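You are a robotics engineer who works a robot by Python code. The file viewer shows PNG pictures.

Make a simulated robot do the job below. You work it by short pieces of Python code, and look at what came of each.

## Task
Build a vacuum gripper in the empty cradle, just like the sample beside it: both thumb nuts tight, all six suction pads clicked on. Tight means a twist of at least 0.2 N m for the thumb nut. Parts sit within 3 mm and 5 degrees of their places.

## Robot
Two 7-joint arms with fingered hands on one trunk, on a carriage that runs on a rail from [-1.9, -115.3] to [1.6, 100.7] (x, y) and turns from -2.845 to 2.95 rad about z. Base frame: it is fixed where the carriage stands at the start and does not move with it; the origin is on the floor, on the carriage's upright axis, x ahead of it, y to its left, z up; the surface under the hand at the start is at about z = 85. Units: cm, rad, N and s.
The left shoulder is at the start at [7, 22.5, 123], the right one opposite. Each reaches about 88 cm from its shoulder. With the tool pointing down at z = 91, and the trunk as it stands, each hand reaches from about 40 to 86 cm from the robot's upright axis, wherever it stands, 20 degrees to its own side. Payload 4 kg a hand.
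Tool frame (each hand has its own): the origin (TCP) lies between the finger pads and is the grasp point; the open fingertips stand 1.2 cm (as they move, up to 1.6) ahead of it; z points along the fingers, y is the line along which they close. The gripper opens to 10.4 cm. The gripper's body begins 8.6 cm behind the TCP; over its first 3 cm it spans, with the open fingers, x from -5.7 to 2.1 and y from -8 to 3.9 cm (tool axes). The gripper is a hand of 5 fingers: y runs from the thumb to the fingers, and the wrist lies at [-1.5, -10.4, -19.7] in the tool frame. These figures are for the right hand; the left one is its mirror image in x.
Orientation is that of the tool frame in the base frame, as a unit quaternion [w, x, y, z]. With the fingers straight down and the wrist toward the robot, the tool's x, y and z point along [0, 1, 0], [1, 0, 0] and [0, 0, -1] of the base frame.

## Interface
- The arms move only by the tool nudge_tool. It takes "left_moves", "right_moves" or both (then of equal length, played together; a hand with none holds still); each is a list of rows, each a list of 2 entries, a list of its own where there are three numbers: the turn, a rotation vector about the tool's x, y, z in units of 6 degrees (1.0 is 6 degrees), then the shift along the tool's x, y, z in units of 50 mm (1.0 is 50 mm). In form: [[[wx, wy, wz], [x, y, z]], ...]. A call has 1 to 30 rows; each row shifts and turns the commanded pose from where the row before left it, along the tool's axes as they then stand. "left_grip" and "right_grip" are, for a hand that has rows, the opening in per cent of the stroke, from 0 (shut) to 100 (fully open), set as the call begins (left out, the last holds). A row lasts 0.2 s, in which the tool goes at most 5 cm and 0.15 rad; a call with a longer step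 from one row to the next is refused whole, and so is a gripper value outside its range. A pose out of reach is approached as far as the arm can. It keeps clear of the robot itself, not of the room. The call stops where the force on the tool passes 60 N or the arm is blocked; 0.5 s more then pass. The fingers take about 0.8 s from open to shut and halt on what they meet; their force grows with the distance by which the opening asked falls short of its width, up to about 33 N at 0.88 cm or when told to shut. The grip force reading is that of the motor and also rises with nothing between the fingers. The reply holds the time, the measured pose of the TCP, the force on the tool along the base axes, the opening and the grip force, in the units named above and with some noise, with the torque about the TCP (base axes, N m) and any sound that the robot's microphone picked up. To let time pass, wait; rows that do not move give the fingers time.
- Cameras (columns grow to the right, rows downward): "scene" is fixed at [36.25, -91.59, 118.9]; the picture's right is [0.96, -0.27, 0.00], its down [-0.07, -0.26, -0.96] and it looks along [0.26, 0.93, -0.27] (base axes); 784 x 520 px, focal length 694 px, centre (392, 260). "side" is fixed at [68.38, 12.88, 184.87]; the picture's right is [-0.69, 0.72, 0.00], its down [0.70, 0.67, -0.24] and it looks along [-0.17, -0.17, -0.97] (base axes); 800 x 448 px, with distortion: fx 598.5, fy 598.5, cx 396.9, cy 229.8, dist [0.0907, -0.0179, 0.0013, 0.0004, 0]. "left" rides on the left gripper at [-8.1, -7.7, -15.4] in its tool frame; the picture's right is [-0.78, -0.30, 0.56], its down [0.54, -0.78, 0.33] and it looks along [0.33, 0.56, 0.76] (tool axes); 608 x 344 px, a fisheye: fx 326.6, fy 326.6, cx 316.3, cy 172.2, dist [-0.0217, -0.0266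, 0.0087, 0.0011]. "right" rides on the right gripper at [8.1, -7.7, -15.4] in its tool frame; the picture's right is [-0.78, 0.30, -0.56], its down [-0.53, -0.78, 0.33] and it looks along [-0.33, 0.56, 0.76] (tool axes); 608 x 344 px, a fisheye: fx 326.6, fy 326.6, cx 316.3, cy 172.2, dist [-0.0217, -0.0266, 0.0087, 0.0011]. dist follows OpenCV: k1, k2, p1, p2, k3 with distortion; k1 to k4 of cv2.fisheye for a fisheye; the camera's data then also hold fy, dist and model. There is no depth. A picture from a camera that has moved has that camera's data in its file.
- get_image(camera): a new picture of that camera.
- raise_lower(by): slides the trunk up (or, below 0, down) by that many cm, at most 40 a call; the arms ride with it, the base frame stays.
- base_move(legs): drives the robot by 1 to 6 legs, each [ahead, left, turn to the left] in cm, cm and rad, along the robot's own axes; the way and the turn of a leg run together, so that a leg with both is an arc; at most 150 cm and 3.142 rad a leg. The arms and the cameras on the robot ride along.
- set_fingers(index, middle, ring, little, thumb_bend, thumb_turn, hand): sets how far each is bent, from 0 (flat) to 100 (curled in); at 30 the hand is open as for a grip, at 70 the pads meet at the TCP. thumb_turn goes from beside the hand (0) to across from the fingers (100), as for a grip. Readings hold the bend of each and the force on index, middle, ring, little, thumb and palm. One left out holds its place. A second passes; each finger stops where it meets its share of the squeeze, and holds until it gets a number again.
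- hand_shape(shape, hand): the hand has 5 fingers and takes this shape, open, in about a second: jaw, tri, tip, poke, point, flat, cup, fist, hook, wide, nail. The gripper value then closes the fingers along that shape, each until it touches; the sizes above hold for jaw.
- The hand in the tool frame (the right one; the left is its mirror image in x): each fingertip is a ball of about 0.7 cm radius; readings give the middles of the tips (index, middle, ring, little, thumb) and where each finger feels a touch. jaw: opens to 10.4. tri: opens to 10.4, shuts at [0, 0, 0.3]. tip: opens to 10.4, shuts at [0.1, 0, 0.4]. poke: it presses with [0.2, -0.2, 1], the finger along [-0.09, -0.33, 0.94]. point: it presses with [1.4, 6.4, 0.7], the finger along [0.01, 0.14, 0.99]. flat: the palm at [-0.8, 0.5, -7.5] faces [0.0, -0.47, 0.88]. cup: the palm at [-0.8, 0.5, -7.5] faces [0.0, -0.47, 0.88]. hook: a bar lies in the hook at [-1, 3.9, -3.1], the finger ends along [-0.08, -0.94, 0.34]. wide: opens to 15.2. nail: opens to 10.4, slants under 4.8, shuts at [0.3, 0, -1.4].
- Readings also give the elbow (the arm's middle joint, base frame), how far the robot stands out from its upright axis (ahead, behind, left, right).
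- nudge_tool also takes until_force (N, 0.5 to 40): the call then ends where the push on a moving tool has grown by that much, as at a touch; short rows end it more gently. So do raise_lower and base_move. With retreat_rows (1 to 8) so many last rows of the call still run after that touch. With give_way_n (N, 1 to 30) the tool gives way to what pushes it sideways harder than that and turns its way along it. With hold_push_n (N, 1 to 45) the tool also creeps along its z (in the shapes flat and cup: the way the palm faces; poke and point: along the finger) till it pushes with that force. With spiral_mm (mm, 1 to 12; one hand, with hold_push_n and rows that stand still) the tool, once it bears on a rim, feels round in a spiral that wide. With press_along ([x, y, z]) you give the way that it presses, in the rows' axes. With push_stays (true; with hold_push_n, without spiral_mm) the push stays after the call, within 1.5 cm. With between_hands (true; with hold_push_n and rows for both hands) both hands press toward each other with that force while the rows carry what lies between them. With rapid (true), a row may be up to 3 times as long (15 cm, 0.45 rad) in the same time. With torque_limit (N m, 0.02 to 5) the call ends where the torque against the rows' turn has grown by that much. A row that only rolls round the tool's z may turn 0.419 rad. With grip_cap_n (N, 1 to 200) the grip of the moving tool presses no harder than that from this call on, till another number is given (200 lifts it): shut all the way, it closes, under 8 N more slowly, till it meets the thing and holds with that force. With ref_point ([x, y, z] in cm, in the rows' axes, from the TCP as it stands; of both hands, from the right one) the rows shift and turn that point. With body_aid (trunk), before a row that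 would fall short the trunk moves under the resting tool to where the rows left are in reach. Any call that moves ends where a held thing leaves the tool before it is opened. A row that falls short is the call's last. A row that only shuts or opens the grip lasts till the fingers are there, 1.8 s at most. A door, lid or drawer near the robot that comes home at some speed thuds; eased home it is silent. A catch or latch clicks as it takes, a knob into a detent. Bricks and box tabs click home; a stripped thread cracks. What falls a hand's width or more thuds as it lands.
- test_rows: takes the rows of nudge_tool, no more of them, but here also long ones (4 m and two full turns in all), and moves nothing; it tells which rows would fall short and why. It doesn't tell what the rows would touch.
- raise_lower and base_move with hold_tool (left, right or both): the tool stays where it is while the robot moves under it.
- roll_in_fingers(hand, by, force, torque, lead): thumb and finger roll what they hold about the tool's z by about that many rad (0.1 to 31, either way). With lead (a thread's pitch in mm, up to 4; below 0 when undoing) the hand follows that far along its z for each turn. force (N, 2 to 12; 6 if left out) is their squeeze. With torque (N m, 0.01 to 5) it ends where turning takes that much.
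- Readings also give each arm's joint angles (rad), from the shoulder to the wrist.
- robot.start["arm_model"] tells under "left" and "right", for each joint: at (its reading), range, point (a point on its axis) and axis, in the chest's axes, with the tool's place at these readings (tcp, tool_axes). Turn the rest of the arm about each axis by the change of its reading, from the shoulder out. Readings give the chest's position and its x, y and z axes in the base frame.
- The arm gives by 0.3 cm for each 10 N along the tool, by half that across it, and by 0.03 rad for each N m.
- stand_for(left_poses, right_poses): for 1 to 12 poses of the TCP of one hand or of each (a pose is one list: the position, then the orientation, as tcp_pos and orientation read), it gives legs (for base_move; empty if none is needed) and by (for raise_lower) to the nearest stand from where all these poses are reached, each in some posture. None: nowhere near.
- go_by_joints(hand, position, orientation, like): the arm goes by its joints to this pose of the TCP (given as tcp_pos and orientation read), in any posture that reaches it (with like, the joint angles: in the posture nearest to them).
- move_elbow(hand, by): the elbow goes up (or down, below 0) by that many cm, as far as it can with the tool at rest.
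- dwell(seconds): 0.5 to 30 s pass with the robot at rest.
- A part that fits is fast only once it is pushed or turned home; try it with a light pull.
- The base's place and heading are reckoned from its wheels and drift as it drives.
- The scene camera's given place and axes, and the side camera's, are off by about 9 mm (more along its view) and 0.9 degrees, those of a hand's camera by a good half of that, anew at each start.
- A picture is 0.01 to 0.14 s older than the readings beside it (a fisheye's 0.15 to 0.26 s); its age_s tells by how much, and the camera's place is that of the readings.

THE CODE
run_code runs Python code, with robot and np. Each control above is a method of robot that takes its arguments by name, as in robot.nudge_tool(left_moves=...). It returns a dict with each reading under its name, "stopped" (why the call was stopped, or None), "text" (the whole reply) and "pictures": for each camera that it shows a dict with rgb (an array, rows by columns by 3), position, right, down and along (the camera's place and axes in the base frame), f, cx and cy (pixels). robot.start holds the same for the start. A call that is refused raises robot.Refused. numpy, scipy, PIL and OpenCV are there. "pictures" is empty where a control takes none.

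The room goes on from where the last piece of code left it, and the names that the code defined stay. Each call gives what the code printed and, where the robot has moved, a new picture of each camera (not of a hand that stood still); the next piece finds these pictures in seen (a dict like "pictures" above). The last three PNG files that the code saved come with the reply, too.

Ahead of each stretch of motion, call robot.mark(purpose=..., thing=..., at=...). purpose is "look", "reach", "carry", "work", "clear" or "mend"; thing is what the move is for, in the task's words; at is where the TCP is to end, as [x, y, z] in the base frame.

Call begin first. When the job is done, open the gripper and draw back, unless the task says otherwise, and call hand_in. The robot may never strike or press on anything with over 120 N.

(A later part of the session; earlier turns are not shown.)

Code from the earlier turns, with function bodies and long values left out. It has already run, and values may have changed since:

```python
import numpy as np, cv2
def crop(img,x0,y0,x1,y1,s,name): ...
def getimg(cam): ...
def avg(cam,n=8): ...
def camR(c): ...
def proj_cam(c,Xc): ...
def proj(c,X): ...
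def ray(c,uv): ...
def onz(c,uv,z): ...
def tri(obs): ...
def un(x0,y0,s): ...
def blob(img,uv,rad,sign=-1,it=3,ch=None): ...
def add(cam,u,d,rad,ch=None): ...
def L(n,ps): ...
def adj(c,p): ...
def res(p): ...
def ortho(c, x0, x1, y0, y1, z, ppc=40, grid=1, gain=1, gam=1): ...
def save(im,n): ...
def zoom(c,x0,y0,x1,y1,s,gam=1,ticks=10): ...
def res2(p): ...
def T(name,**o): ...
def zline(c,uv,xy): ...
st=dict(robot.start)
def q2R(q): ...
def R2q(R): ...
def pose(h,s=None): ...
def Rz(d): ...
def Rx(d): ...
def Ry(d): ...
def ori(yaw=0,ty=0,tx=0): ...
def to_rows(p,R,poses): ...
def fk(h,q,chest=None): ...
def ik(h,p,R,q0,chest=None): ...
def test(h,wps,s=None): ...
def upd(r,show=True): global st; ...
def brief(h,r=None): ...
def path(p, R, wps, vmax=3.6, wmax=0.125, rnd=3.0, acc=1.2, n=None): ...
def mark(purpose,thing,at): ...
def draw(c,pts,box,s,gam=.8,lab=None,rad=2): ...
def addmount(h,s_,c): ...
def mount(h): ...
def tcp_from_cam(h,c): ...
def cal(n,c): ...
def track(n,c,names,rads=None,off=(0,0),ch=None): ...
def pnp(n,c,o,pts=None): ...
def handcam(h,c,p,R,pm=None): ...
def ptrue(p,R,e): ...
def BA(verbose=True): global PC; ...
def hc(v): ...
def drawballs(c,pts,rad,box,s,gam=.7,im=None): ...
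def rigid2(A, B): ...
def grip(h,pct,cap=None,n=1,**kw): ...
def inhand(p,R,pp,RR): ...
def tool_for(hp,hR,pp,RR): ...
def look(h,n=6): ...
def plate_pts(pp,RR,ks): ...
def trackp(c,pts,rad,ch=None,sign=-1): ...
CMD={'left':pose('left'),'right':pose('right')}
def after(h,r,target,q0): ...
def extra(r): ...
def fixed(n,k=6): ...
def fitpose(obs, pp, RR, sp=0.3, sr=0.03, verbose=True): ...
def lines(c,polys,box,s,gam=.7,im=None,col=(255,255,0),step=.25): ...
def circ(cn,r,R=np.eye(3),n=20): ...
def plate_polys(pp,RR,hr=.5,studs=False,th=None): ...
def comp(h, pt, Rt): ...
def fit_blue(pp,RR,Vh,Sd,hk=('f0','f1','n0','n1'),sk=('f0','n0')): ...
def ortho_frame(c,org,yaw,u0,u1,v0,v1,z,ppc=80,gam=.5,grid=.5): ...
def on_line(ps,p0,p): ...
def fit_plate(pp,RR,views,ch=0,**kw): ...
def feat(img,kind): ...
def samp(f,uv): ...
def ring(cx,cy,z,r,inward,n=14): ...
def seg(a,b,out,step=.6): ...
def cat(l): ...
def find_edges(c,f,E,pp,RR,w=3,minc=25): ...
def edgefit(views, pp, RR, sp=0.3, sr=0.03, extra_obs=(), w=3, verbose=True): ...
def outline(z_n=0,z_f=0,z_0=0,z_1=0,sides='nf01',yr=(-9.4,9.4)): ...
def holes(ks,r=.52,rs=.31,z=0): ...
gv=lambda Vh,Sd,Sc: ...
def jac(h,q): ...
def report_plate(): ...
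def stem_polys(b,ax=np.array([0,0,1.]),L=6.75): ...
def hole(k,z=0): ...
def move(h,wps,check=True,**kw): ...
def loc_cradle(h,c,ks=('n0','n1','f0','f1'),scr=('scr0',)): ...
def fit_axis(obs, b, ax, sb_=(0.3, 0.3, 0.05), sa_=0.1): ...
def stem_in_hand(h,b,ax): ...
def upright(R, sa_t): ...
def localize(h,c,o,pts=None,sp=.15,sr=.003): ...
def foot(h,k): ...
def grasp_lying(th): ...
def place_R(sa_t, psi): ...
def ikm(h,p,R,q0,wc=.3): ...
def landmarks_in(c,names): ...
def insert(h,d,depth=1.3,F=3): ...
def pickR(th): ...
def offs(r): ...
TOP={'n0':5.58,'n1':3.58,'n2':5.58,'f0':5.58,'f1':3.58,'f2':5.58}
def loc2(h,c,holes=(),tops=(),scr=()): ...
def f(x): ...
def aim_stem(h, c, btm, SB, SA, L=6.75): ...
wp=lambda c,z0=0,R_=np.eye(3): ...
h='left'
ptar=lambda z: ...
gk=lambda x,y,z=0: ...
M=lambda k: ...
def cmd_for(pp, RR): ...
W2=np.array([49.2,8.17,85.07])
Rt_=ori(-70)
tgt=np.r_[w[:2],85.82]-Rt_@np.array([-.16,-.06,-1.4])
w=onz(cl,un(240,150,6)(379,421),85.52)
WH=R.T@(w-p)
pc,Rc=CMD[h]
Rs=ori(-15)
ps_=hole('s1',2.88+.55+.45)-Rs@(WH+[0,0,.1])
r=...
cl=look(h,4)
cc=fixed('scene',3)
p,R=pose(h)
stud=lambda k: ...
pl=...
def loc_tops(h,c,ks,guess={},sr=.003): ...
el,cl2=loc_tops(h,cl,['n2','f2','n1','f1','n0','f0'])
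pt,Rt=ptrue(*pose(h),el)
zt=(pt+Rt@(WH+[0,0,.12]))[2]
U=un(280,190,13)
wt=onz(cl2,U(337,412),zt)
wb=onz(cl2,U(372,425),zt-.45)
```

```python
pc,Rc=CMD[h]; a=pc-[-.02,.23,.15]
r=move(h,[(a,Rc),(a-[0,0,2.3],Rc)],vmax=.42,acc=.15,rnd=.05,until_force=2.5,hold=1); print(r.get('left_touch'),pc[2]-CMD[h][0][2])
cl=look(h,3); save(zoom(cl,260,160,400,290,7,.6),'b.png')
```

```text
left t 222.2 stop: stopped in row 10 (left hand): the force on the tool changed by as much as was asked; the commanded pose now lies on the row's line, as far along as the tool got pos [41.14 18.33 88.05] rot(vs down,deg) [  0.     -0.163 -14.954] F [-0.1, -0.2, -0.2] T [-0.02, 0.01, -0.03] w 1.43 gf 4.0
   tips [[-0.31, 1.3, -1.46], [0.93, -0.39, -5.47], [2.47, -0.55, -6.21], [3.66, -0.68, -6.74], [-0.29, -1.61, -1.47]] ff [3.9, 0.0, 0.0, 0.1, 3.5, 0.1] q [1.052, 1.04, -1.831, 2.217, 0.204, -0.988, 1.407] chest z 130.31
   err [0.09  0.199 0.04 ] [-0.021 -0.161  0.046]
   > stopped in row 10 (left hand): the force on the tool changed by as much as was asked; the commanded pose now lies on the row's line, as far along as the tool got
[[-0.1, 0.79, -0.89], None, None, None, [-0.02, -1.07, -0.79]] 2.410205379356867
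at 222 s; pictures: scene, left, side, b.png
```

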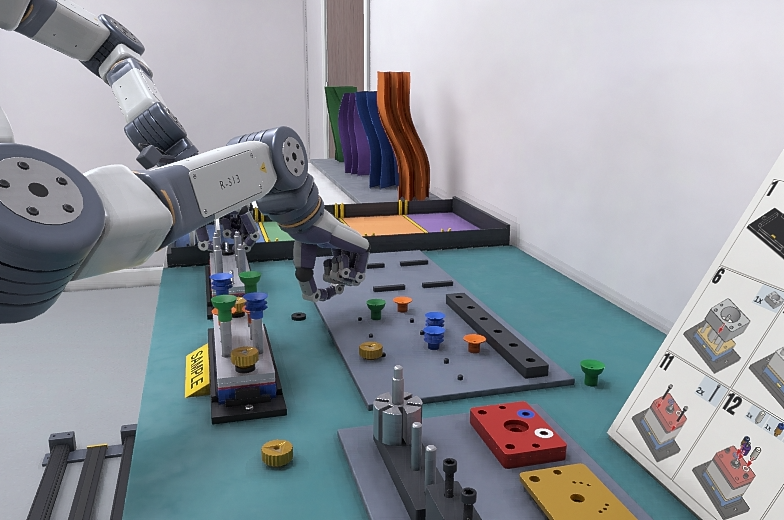

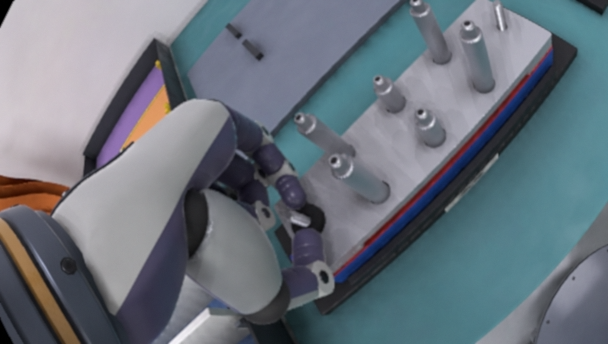

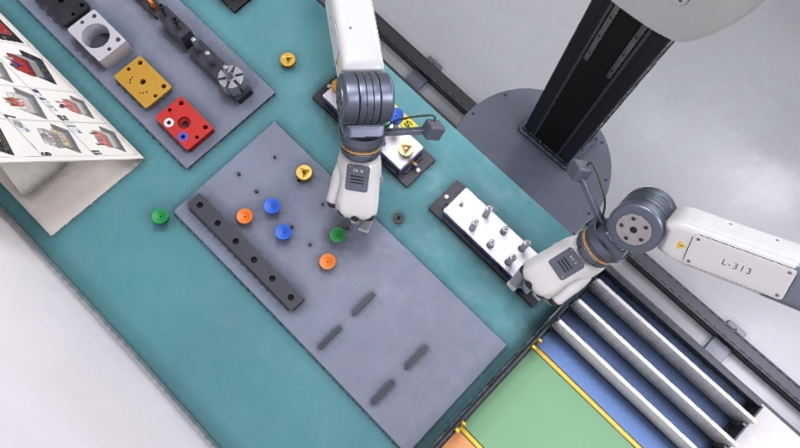

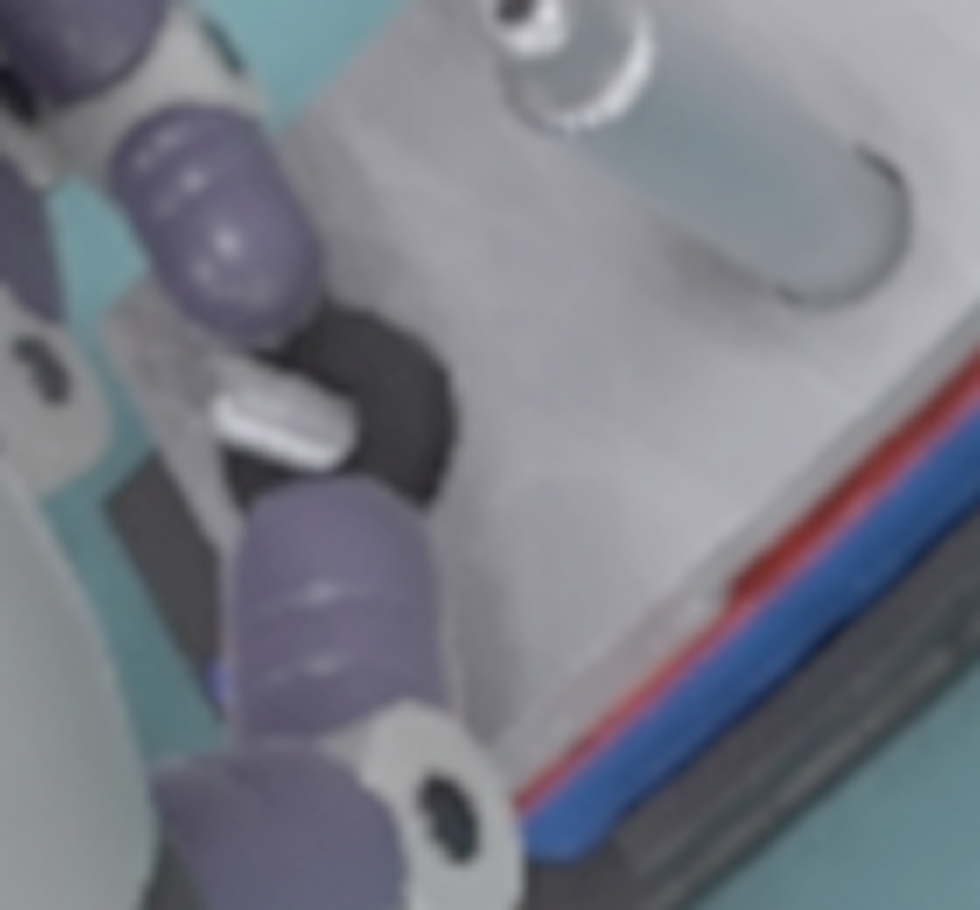

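```python
pc,Rc=CMD[h]
mark('clear','washer',[55,12,97])
r=grip(h,27)
r=move(h,[(pc+[0,0,5.5],Rc),(np.array([46,17,96.5]),ori(-22)),(np.array([55,12,97.]),ori(-40))],vmax=3.6,rnd=2.5,hold=1)
cs=fixed('side',6); cc=fixed('scene',6); cr=look('right',5)
uv=blob(cs['rgb'],(398,218),7.5,ch=1); W1=onz(cs,uv,85.42); W1[2]=85.07; print(W1, onz(cr,blob(cr['rgb'],(211,204),22,ch=1),85.35))
save(lines(cs,wp(W1)+wp(hole('s1',1.03)),(360,170,570,320),6),'a.png'); save(lines(cc,wp(W1)+wp(hole('s1',1.03)),(195,220,335,340),9),'b.png')
```

```text
left t 223.6 stop: None pos [41.15 18.34 88.03] rot(vs down,deg) [  0.     -0.163 -14.954] F [-1.5, 0.0, -0.3] T [0.03, 0.04, 0.02] w 2.83 gf 0.1
   tips [[-0.2, 2.2, -1.38], [0.89, -0.39, -4.77], [2.44, -0.56, -5.65], [3.61, -0.71, -6.19], [-0.27, -2.19, -1.56]] ff [0.0, 0.0, 0.0, 0.0, 0.0, 0.1] q [1.052, 1.04, -1.831, 2.217, 0.204, -0.99, 1.408] chest z 130.31
left t 225.9 stop: None pos [55.02 12.05 97.2 ] rot(vs down,deg) [  0.248  -0.083 -40.049] F [0.3, -0.7, 0.6] T [0.02, -0.01, -0.01] w 2.83 gf 0.0
   tips [[-0.2, 2.2, -1.38], [0.96, -0.37, -4.63], [2.49, -0.74, -5.59], [3.61, -0.71, -6.19], [-0.27, -2.19, -1.56]] ff [0.0, 0.0, 0.1, 0.0, 0.0, 0.0] q [1.442, 0.805, -1.817, 1.838, 1.031, -0.691, 0.581] chest z 130.42
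   err [0.02 0.05 0.2 ] [ 0.201 -0.159 -0.049]
[48.815 -4.336 85.07 ] [48.655 -4.434 85.35 ]
at 226 s; pictures: scene, left, side, a.png, b.png
```

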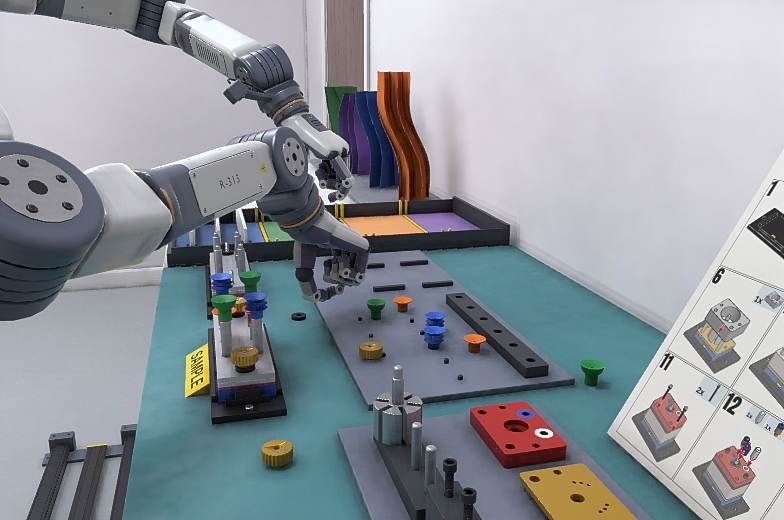

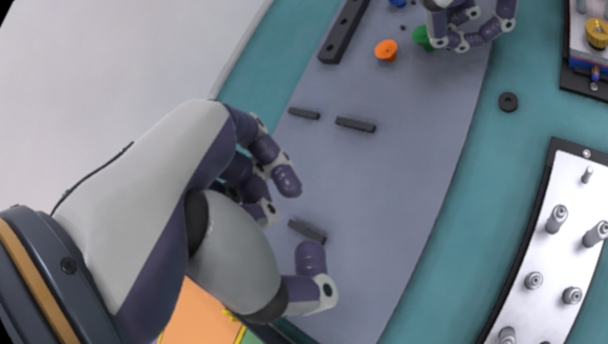

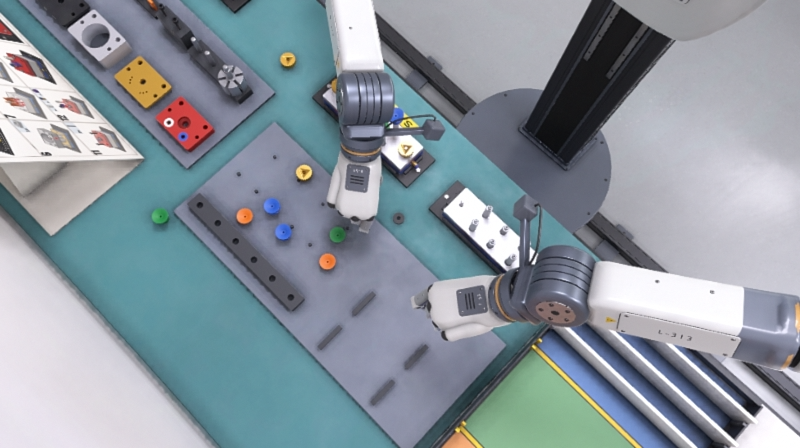

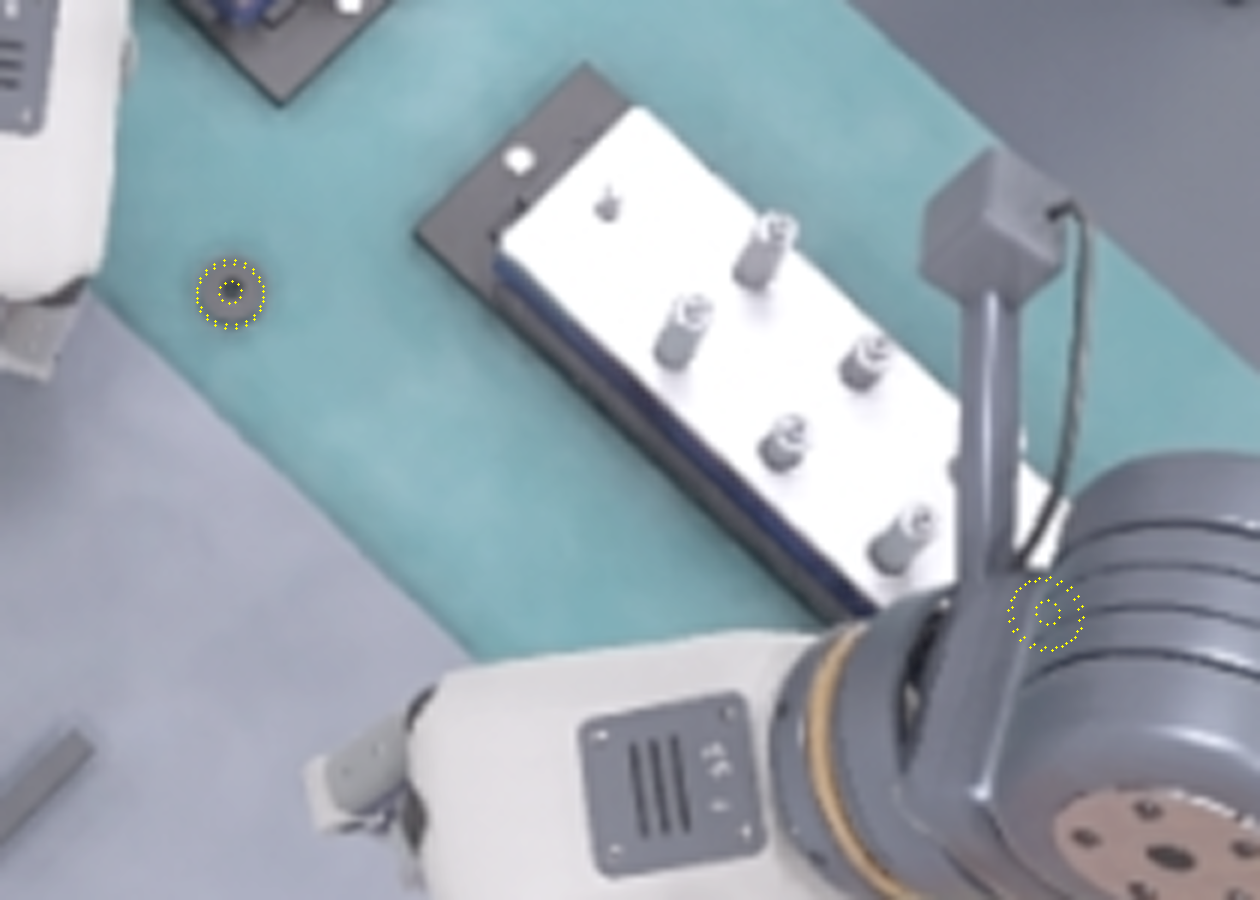

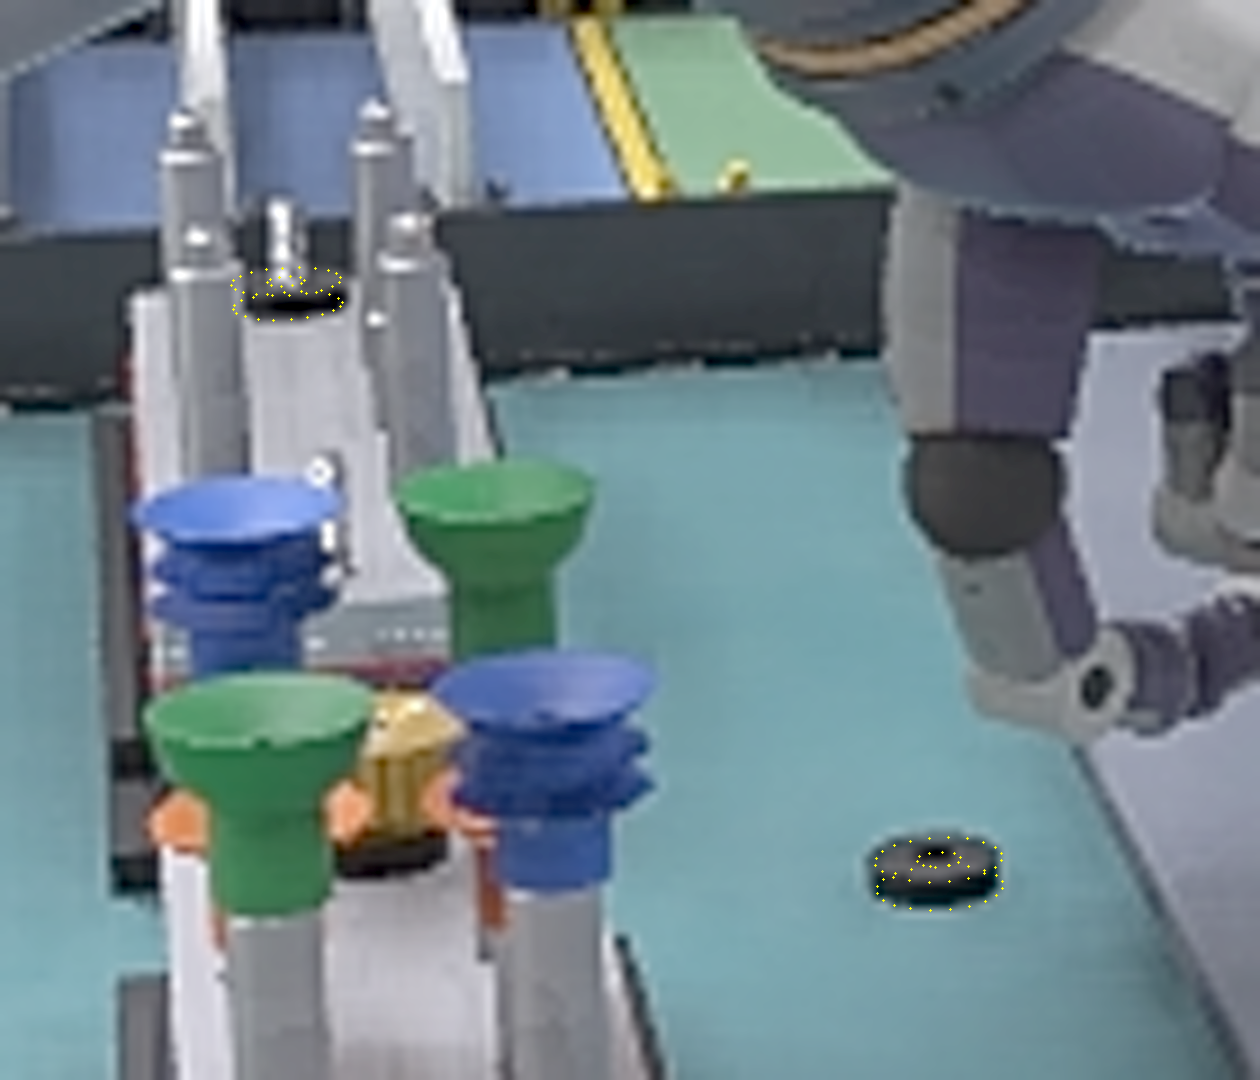

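```python
h='right'; CMD[h]=pose(h); pc,Rc=CMD[h]
Rw=ori(62); gw=W1+[0,0,.75]-Rw@np.array([.15,-.08,-1.4])
mark('mend','dropped washer',gw)
r=move(h,[(gw+[.3,-.3,3.2],ori(57)),(gw+[0,0,1.5],Rw)],grip=29,vmax=2.,acc=.8,rnd=1.5,hold=2)
cr=look(h,5); p,R=pose(h); tips=[p+R@np.array(t) for t in st['right_fingertips']]
im=lines(cr,wp(W1),(220,150,400,320),6); save(drawballs(cr,[tips[0],tips[4]],.7,(220,150,400,320),6,im=im),'a.png')
```

```text
right t 227.7 stop: None pos [48.85 -4.23 85.97] rot(vs down,deg) [ 0.     0.    62.122] F [0.1, 0.4, -0.9] T [-0.01, 0.0, -0.02] w 2.92 gf 0.0
   tips [[0.18, 2.21, -1.44], [-0.87, -0.44, -4.71], [-2.5, -0.69, -5.64], [-3.63, -0.99, -6.25], [0.3, -2.3, -1.5]] ff [0.2, 0.0, 0.0, 0.1, 0.0, 0.0] q [0.675, 0.583, -1.133, 1.709, 0.934, -0.895, -0.147] chest z 130.42
   err [-0.135  0.105  0.05 ] [0.    0.    0.122]
   > left_mean force: [0.12, 0.02, -0.02]
   > right_mean force: [0.27, 0.03, 0.01]
at 228 s; pictures: scene, right, side, a.png
```

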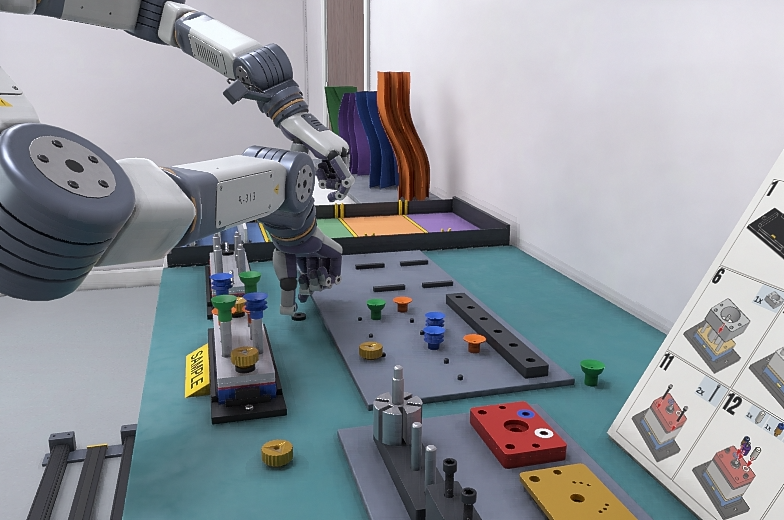

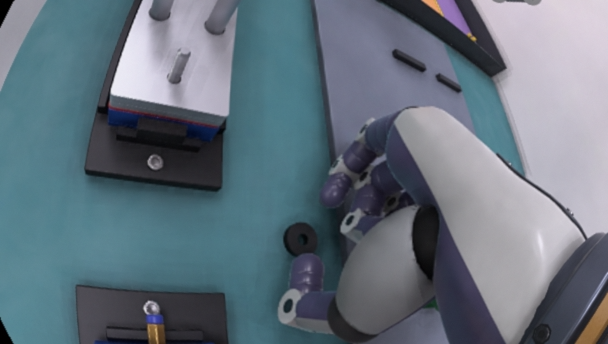

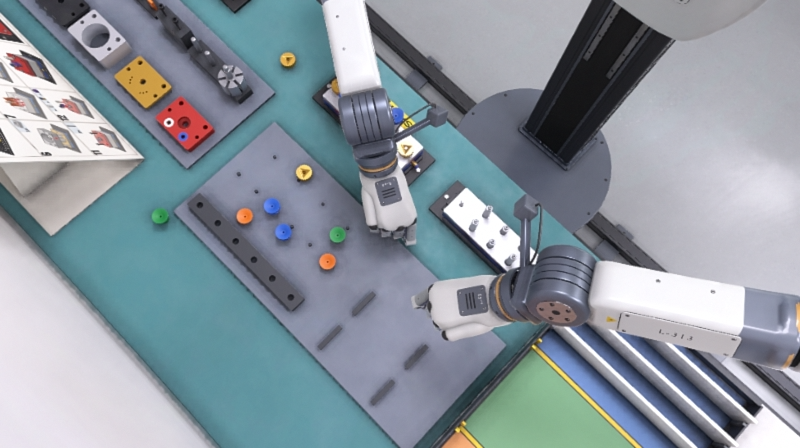

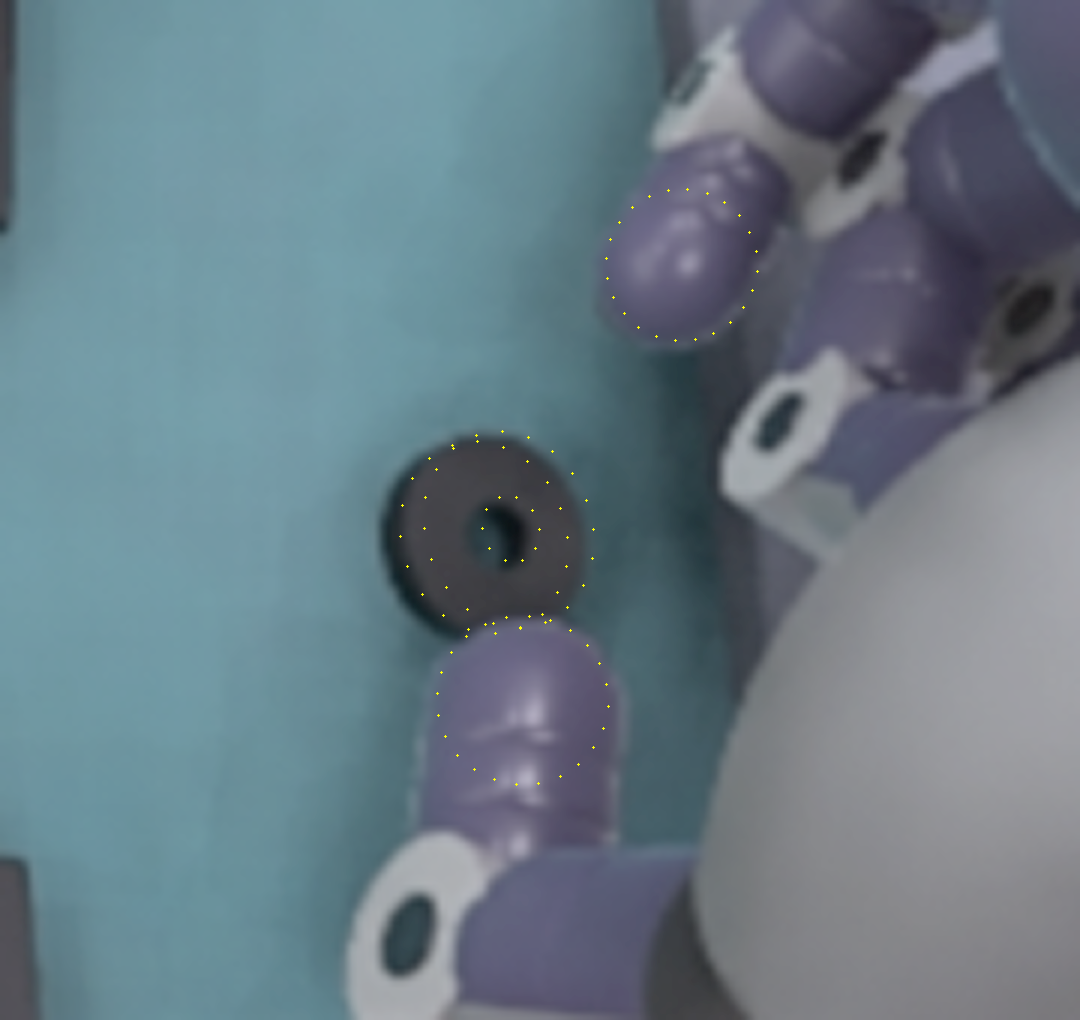

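```python
pc,Rc=CMD[h]; p,R=pose(h)
w=onz(cr,un(220,150,6)(496,537),85.44); d=w-(p+R@np.array([.13,-.08,-1.4])); print(d); d[2]=0
r=move(h,[(pc+d-[0,0,.9],Rc),(pc+d-[0,0,2.0],Rc)],vmax=.5,acc=.25,rnd=.2,until_force=3); print(r.get('right_touch'), pc[2]-CMD[h][0][2])
if r['stopped']:
    r=grip(h,0,cap=4,n=2,hold_push_n=3); print(r.get('right_touch'))
cr=look(h,4); save(zoom(cr,240,150,400,320,6,.7),'a.png')
```

```text
[-0.002 -0.164 -1.93 ]
right t 229.5 stop: stopped in row 6 (right hand): the force on the tool changed by as much as was asked; the commanded pose now lies on the row's line, as far along as the tool got pos [49.01 -4.43 84.47] rot(vs down,deg) [ 0.     0.    62.122] F [-0.5, 0.2, 1.0] T [0.03, 0.01, 0.02] w 2.92 gf 0.0
   tips [[0.18, 2.21, -1.44], [-0.87, -0.44, -4.71], [-2.5, -0.69, -5.64], [-3.63, -0.99, -6.25], [0.3, -2.3, -1.5]] ff [1.2, 0.1, 0.0, 0.1, 0.1, 0.0] q [0.66, 0.574, -1.14, 1.667, 0.934, -0.862, -0.175] chest z 130.4
   err [0.027 0.069 0.55 ] [0.    0.    0.122]
   > stopped in row 6 (right hand): the force on the tool changed by as much as was asked; the commanded pose now lies on the row's line, as far along as the tool got
[[0.66, 1.81, -0.6], None, None, None, None] 1.449625426382113
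right t 231.3 stop: None pos [49.06 -4.4  84.48] rot(vs down,deg) [ 0.     0.    62.122] F [0.4, -0.4, 3.4] T [0.02, 0.01, 0.0] w 1.36 gf 3.8
   tips [[0.29, 1.25, -1.34], [-0.9, -0.43, -5.42], [-2.52, -0.62, -6.1], [-3.54, -0.71, -6.74], [0.28, -1.58, -1.47]] ff [5.8, 0.1, 0.0, 0.0, 4.8, 0.0] q [0.66, 0.572, -1.14, 1.665, 0.934, -0.86, -0.176] chest z 130.4
[[0.2, 0.95, -0.84], None, None, None, [0.46, -1.01, -1.1]]
at 231 s; pictures: scene, right, side, a.png
```

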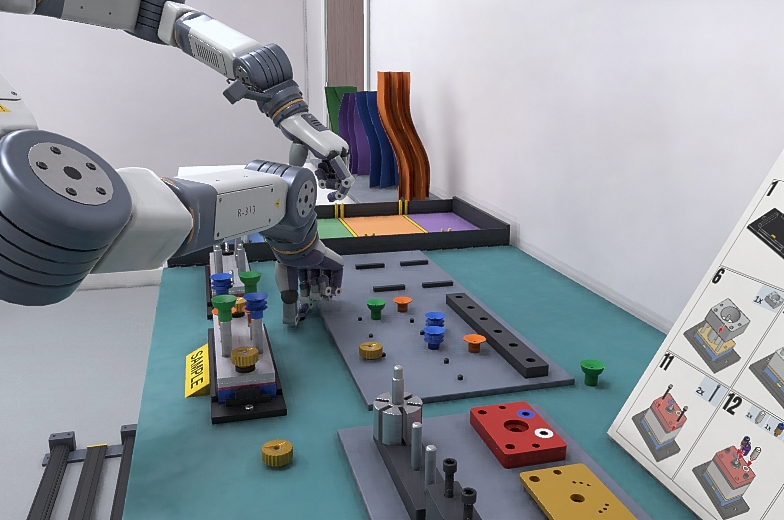

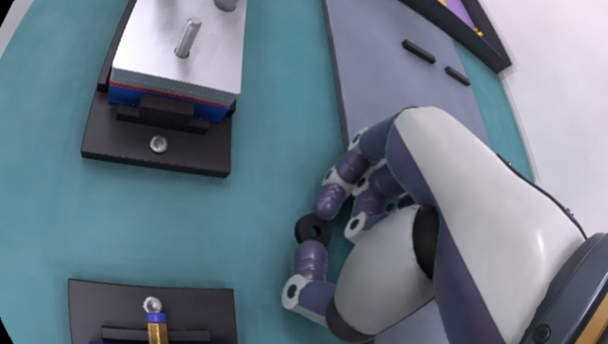

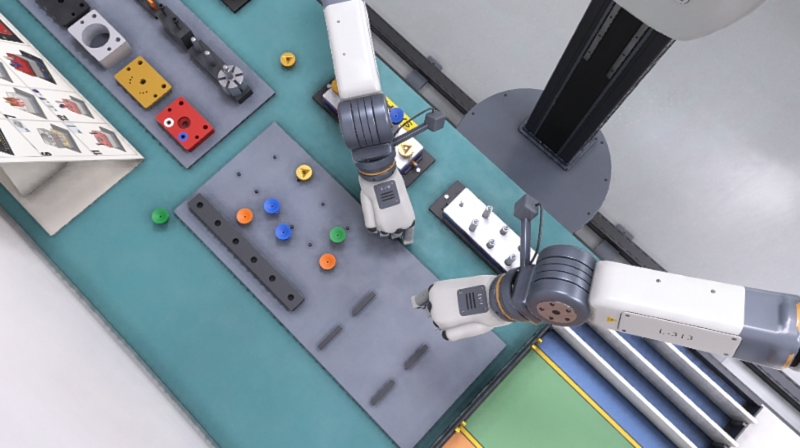

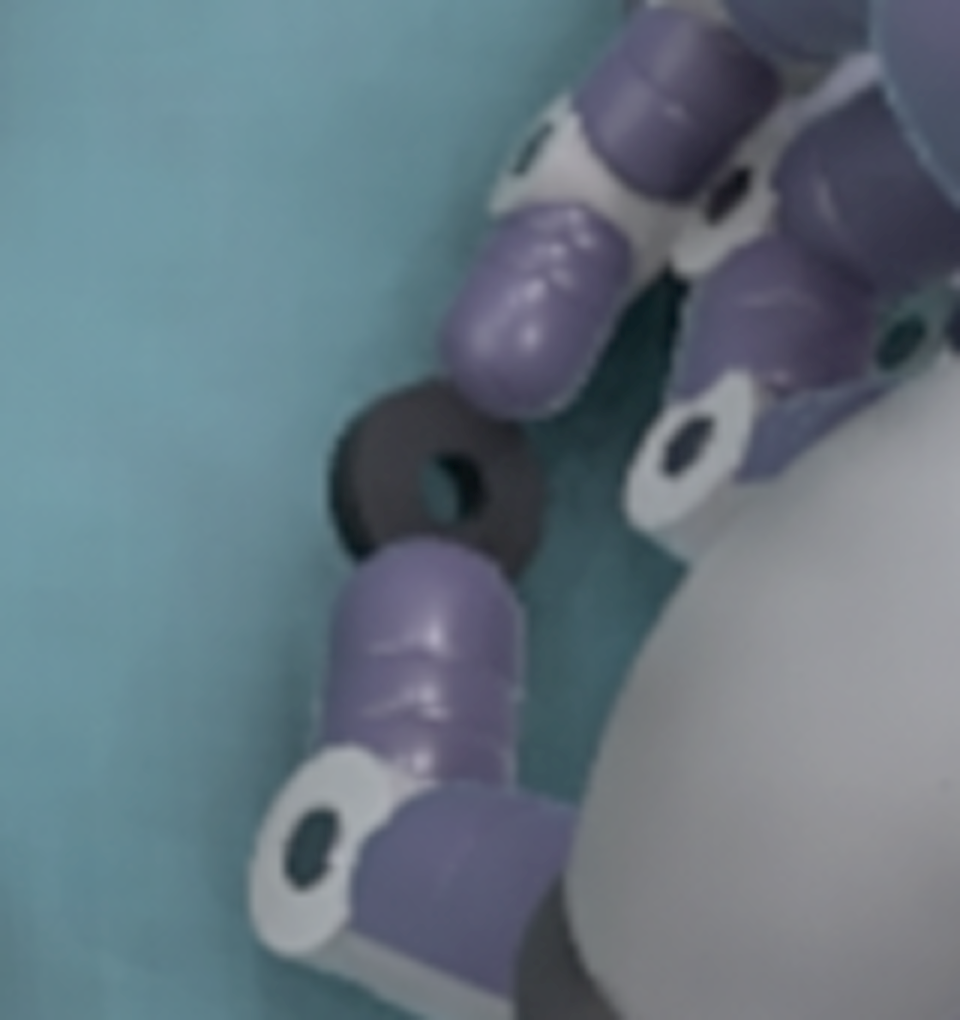

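```python
p,R=pose(h); w=onz(cr,un(240,150,6)(456,487),85.52); WH=R.T@(w-p); print('in hand',WH); WH=np.array([.27,-.14,-1.13])
CMD[h]=(np.r_[CMD[h][0][:2],p[2]-.15],CMD[h][1]); pc,Rc=CMD[h]
Rs=ori(22); ps_=hole('s0',2.88+.55+.45)-Rs@(WH+[0,0,.12])
mark('carry','washer',ps_-[0,0,2.3])
r=move(h,[(pc+[0,0,4],Rc),(np.array([45.,-1.5,92.6]),ori(40)),(ps_+[.3,-.2,1.9],ori(24)),(ps_,Rs)],vmax=3.2,acc=1.0,wmax=.14,rnd=2.,hold=2); print(r.get('right_touch'))
cr=look(h,4); cs=fixed('side',3); cc=fixed('scene',3); p,R=pose(h)
pl=wp(p+R@(WH+[0,0,.12])-[0,0,.45])+stud('s0')+[circ(hole(k,TOP[k]-.03),.25,np.eye(3),10) for k in TOP]
save(lines(cr,pl,(140,50,400,300),4),'a.png'); save(zoom(cr,270,195,350,265,13,.6),'b.png'); save(lines(cc,pl,(195,235,260,300),12),'c.png')
```

```text
in hand [ 0.246 -0.123 -1.04 ]
right t 233.8 stop: None pos [40.7   1.92 90.51] rot(vs down,deg) [-0.163  0.    22.016] F [0.0, 0.3, -0.2] T [-0.01, -0.01, 0.0] w 1.41 gf 3.9
   tips [[0.4, 1.2, -1.46], [-0.83, -0.28, -5.58], [-2.46, -0.61, -6.22], [-3.57, -0.64, -6.79], [0.36, -1.69, -1.47]] ff [4.3, 0.0, 0.0, 0.0, 4.7, 0.0] q [0.449, 0.351, -1.122, 2.068, 0.093, -1.477, 0.838] chest z 130.4
   err [-0.006 -0.014 -0.08 ] [-0.159 -0.031  0.016]
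   > left_mean force: [-0.01, -0.23, -0.09]
   > right_mean force: [0.61, 0.04, -0.23]
[[0.21, 0.58, -0.92], None, None, None, [0.5, -1.17, -0.78]]
at 234 s; pictures: scene, right, side, a.png, b.png, c.png
```

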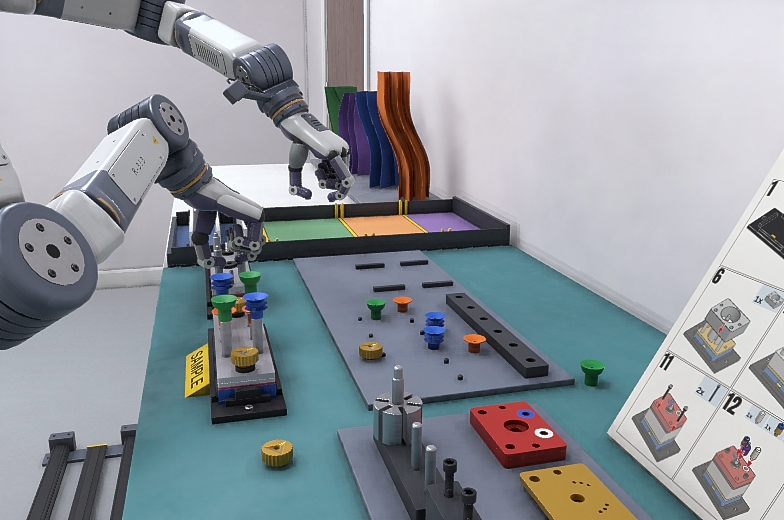

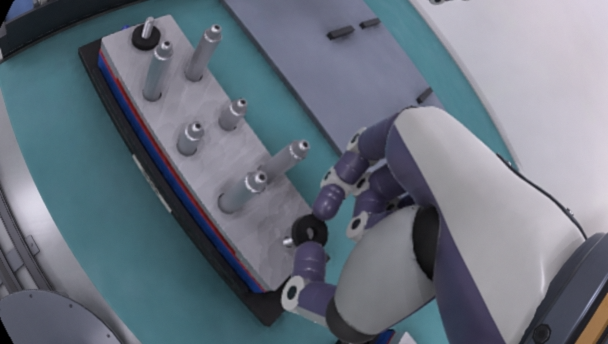

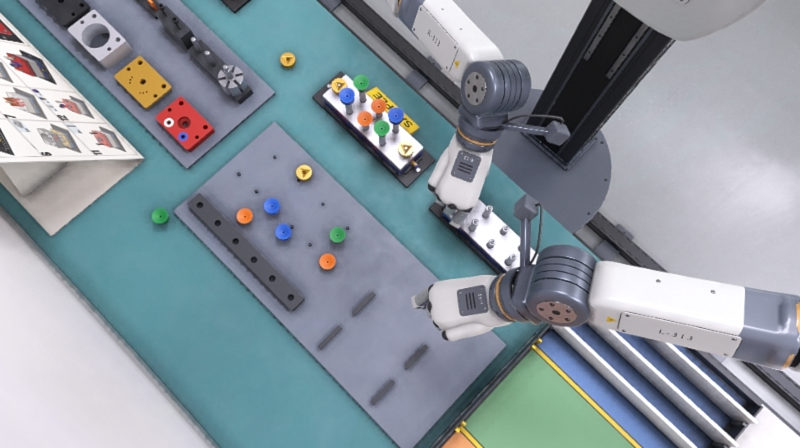

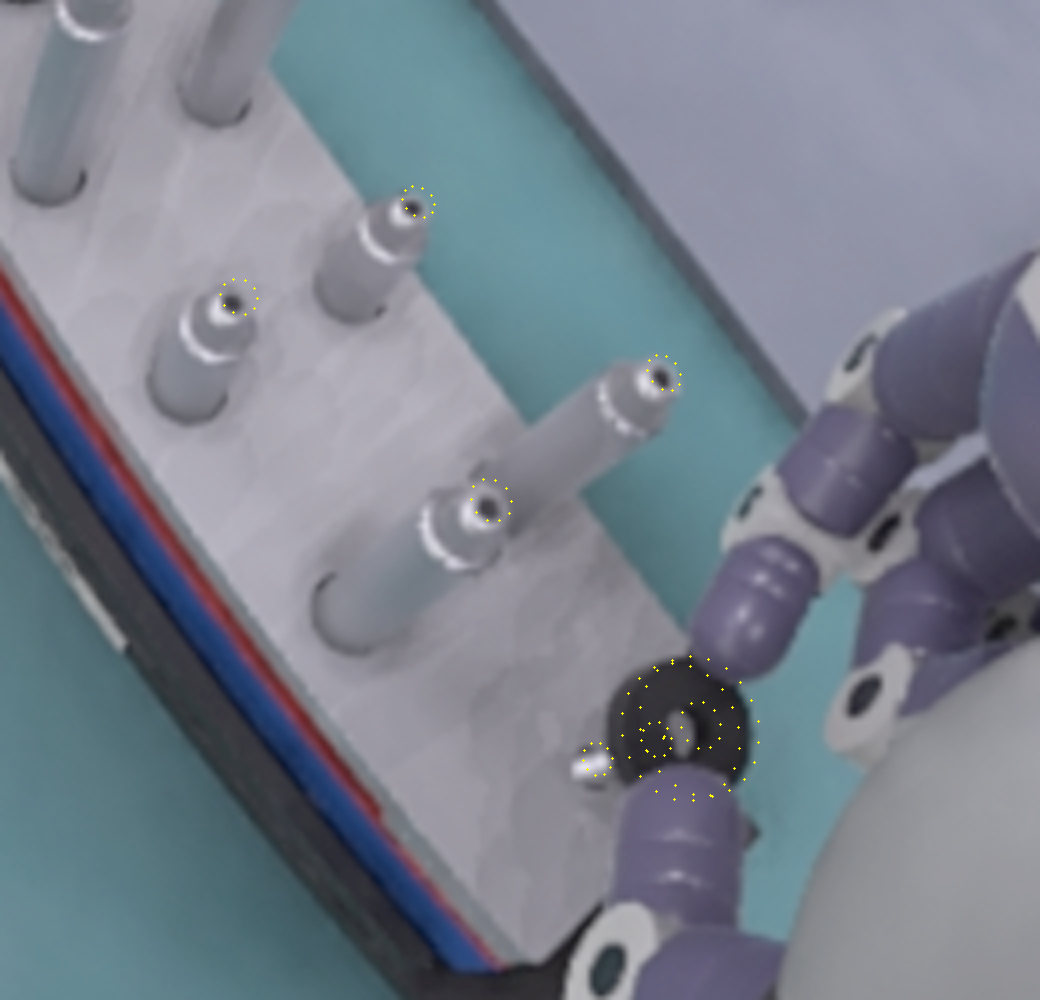

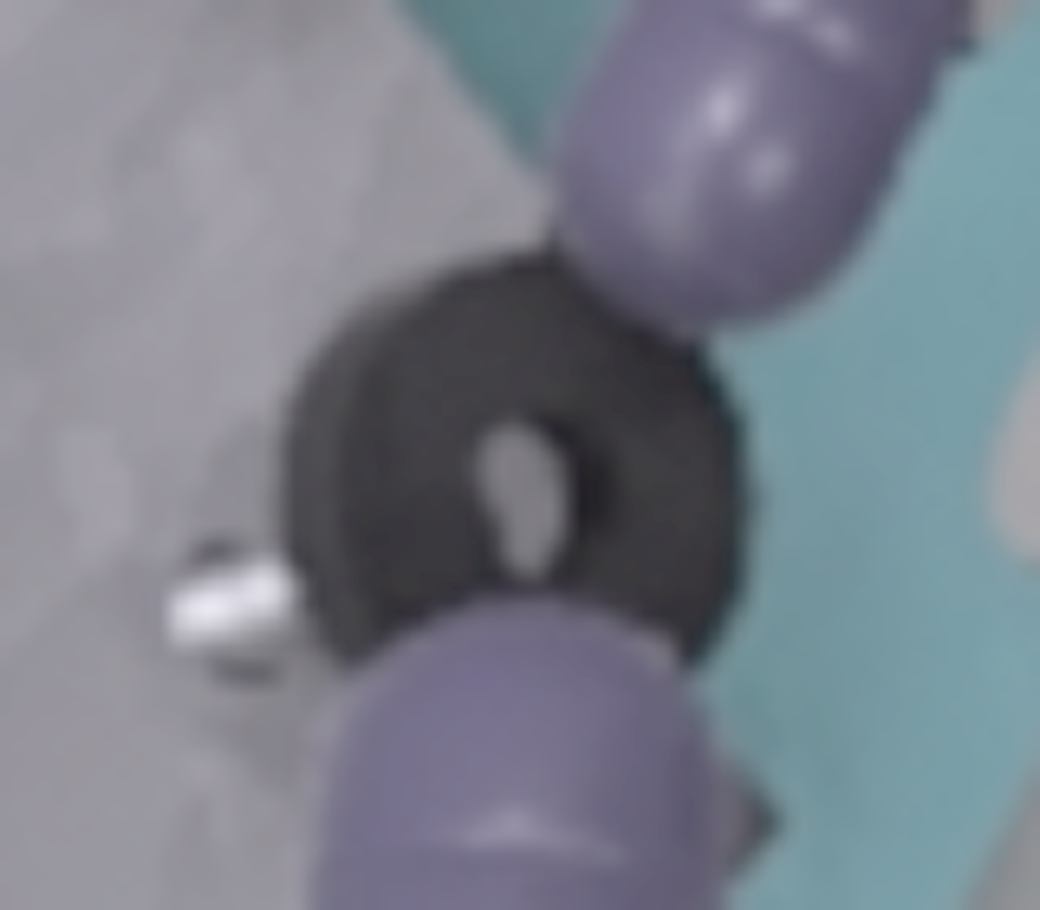

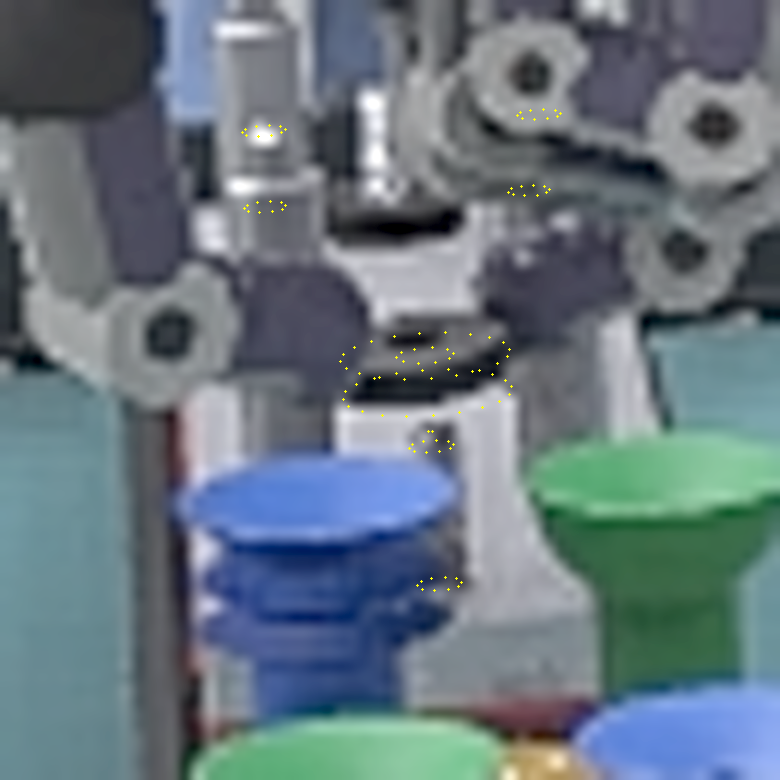

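```python
er,cr2=loc_tops(h,cr,['n2','f2','n1','f1','n0','f0']); U=un(270,195,13); Uc=un(195,235,12)
wc,res=tri([(cr2,U(517,494)),(cc,Uc(422,358))]); print(wc-hole('s0'),res)
print('stud base seen',onz(cr2,U(222,612),88.75)-hole('s0'), 'by hand model',onz(cr2,U(517,494),(ptrue(*pose(h),er)[0]+R@(WH+[0,0,.12+.22]))[2])-hole('s0'))
```

```text
loc e [ 0.132  0.049 -0.067] [ 0.101 -0.2   -0.251] res [0.2 0.2 0.2 0.3 0.3 0. ]
[-0.133  0.174  3.645] [ 0.243 -0.247 -0.716  0.535]
stud base seen [-0.124  0.073  1.03 ] by hand model [-0.069  0.137  3.512]
at 234 s; pictures: none, as the robot has not moved
```

```python
pc,Rc=CMD[h]; a=pc-[-.03,.12,.15]
r=move(h,[(a,Rc),(a-[0,0,2.45],Rc)],vmax=.42,acc=.15,rnd=.05,until_force=2.5,hold=1); print(r.get('right_touch'),pc[2]-CMD[h][0][2])
cr=look(h,3); save(zoom(cr,250,160,390,290,7,.6),'b.png')
```

```text
right t 236.4 stop: stopped in row 10 (right hand): the force on the tool changed by as much as was asked; the commanded pose now lies on the row's line, as far along as the tool got pos [40.81  1.96 88.15] rot(vs down,deg) [ 0.245 -0.082 22.016] F [0.2, -0.5, 0.1] T [-0.03, -0.02, 0.01] w 1.46 gf 4.1
   tips [[0.4, 1.29, -1.39], [-0.83, -0.28, -5.58], [-2.46, -0.61, -6.22], [-3.57, -0.64, -6.79], [0.29, -1.61, -1.49]] ff [4.2, 0.0, 0.0, 0.0, 4.5, 0.1] q [0.424, 0.372, -1.143, 2.021, 0.068, -1.395, 0.857] chest z 130.43
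   err [0.074 0.146 0.16 ] [ 0.254 -0.033  0.016]
   > stopped in row 10 (right hand): the force on the tool changed by as much as was asked; the commanded pose now lies on the row's line, as far along as the tool got
[[0.2, 0.81, -0.91], None, None, None, [0.38, -1.13, -0.93]] 2.4399999999970277
at 236 s; pictures: scene, right, side, b.png
```

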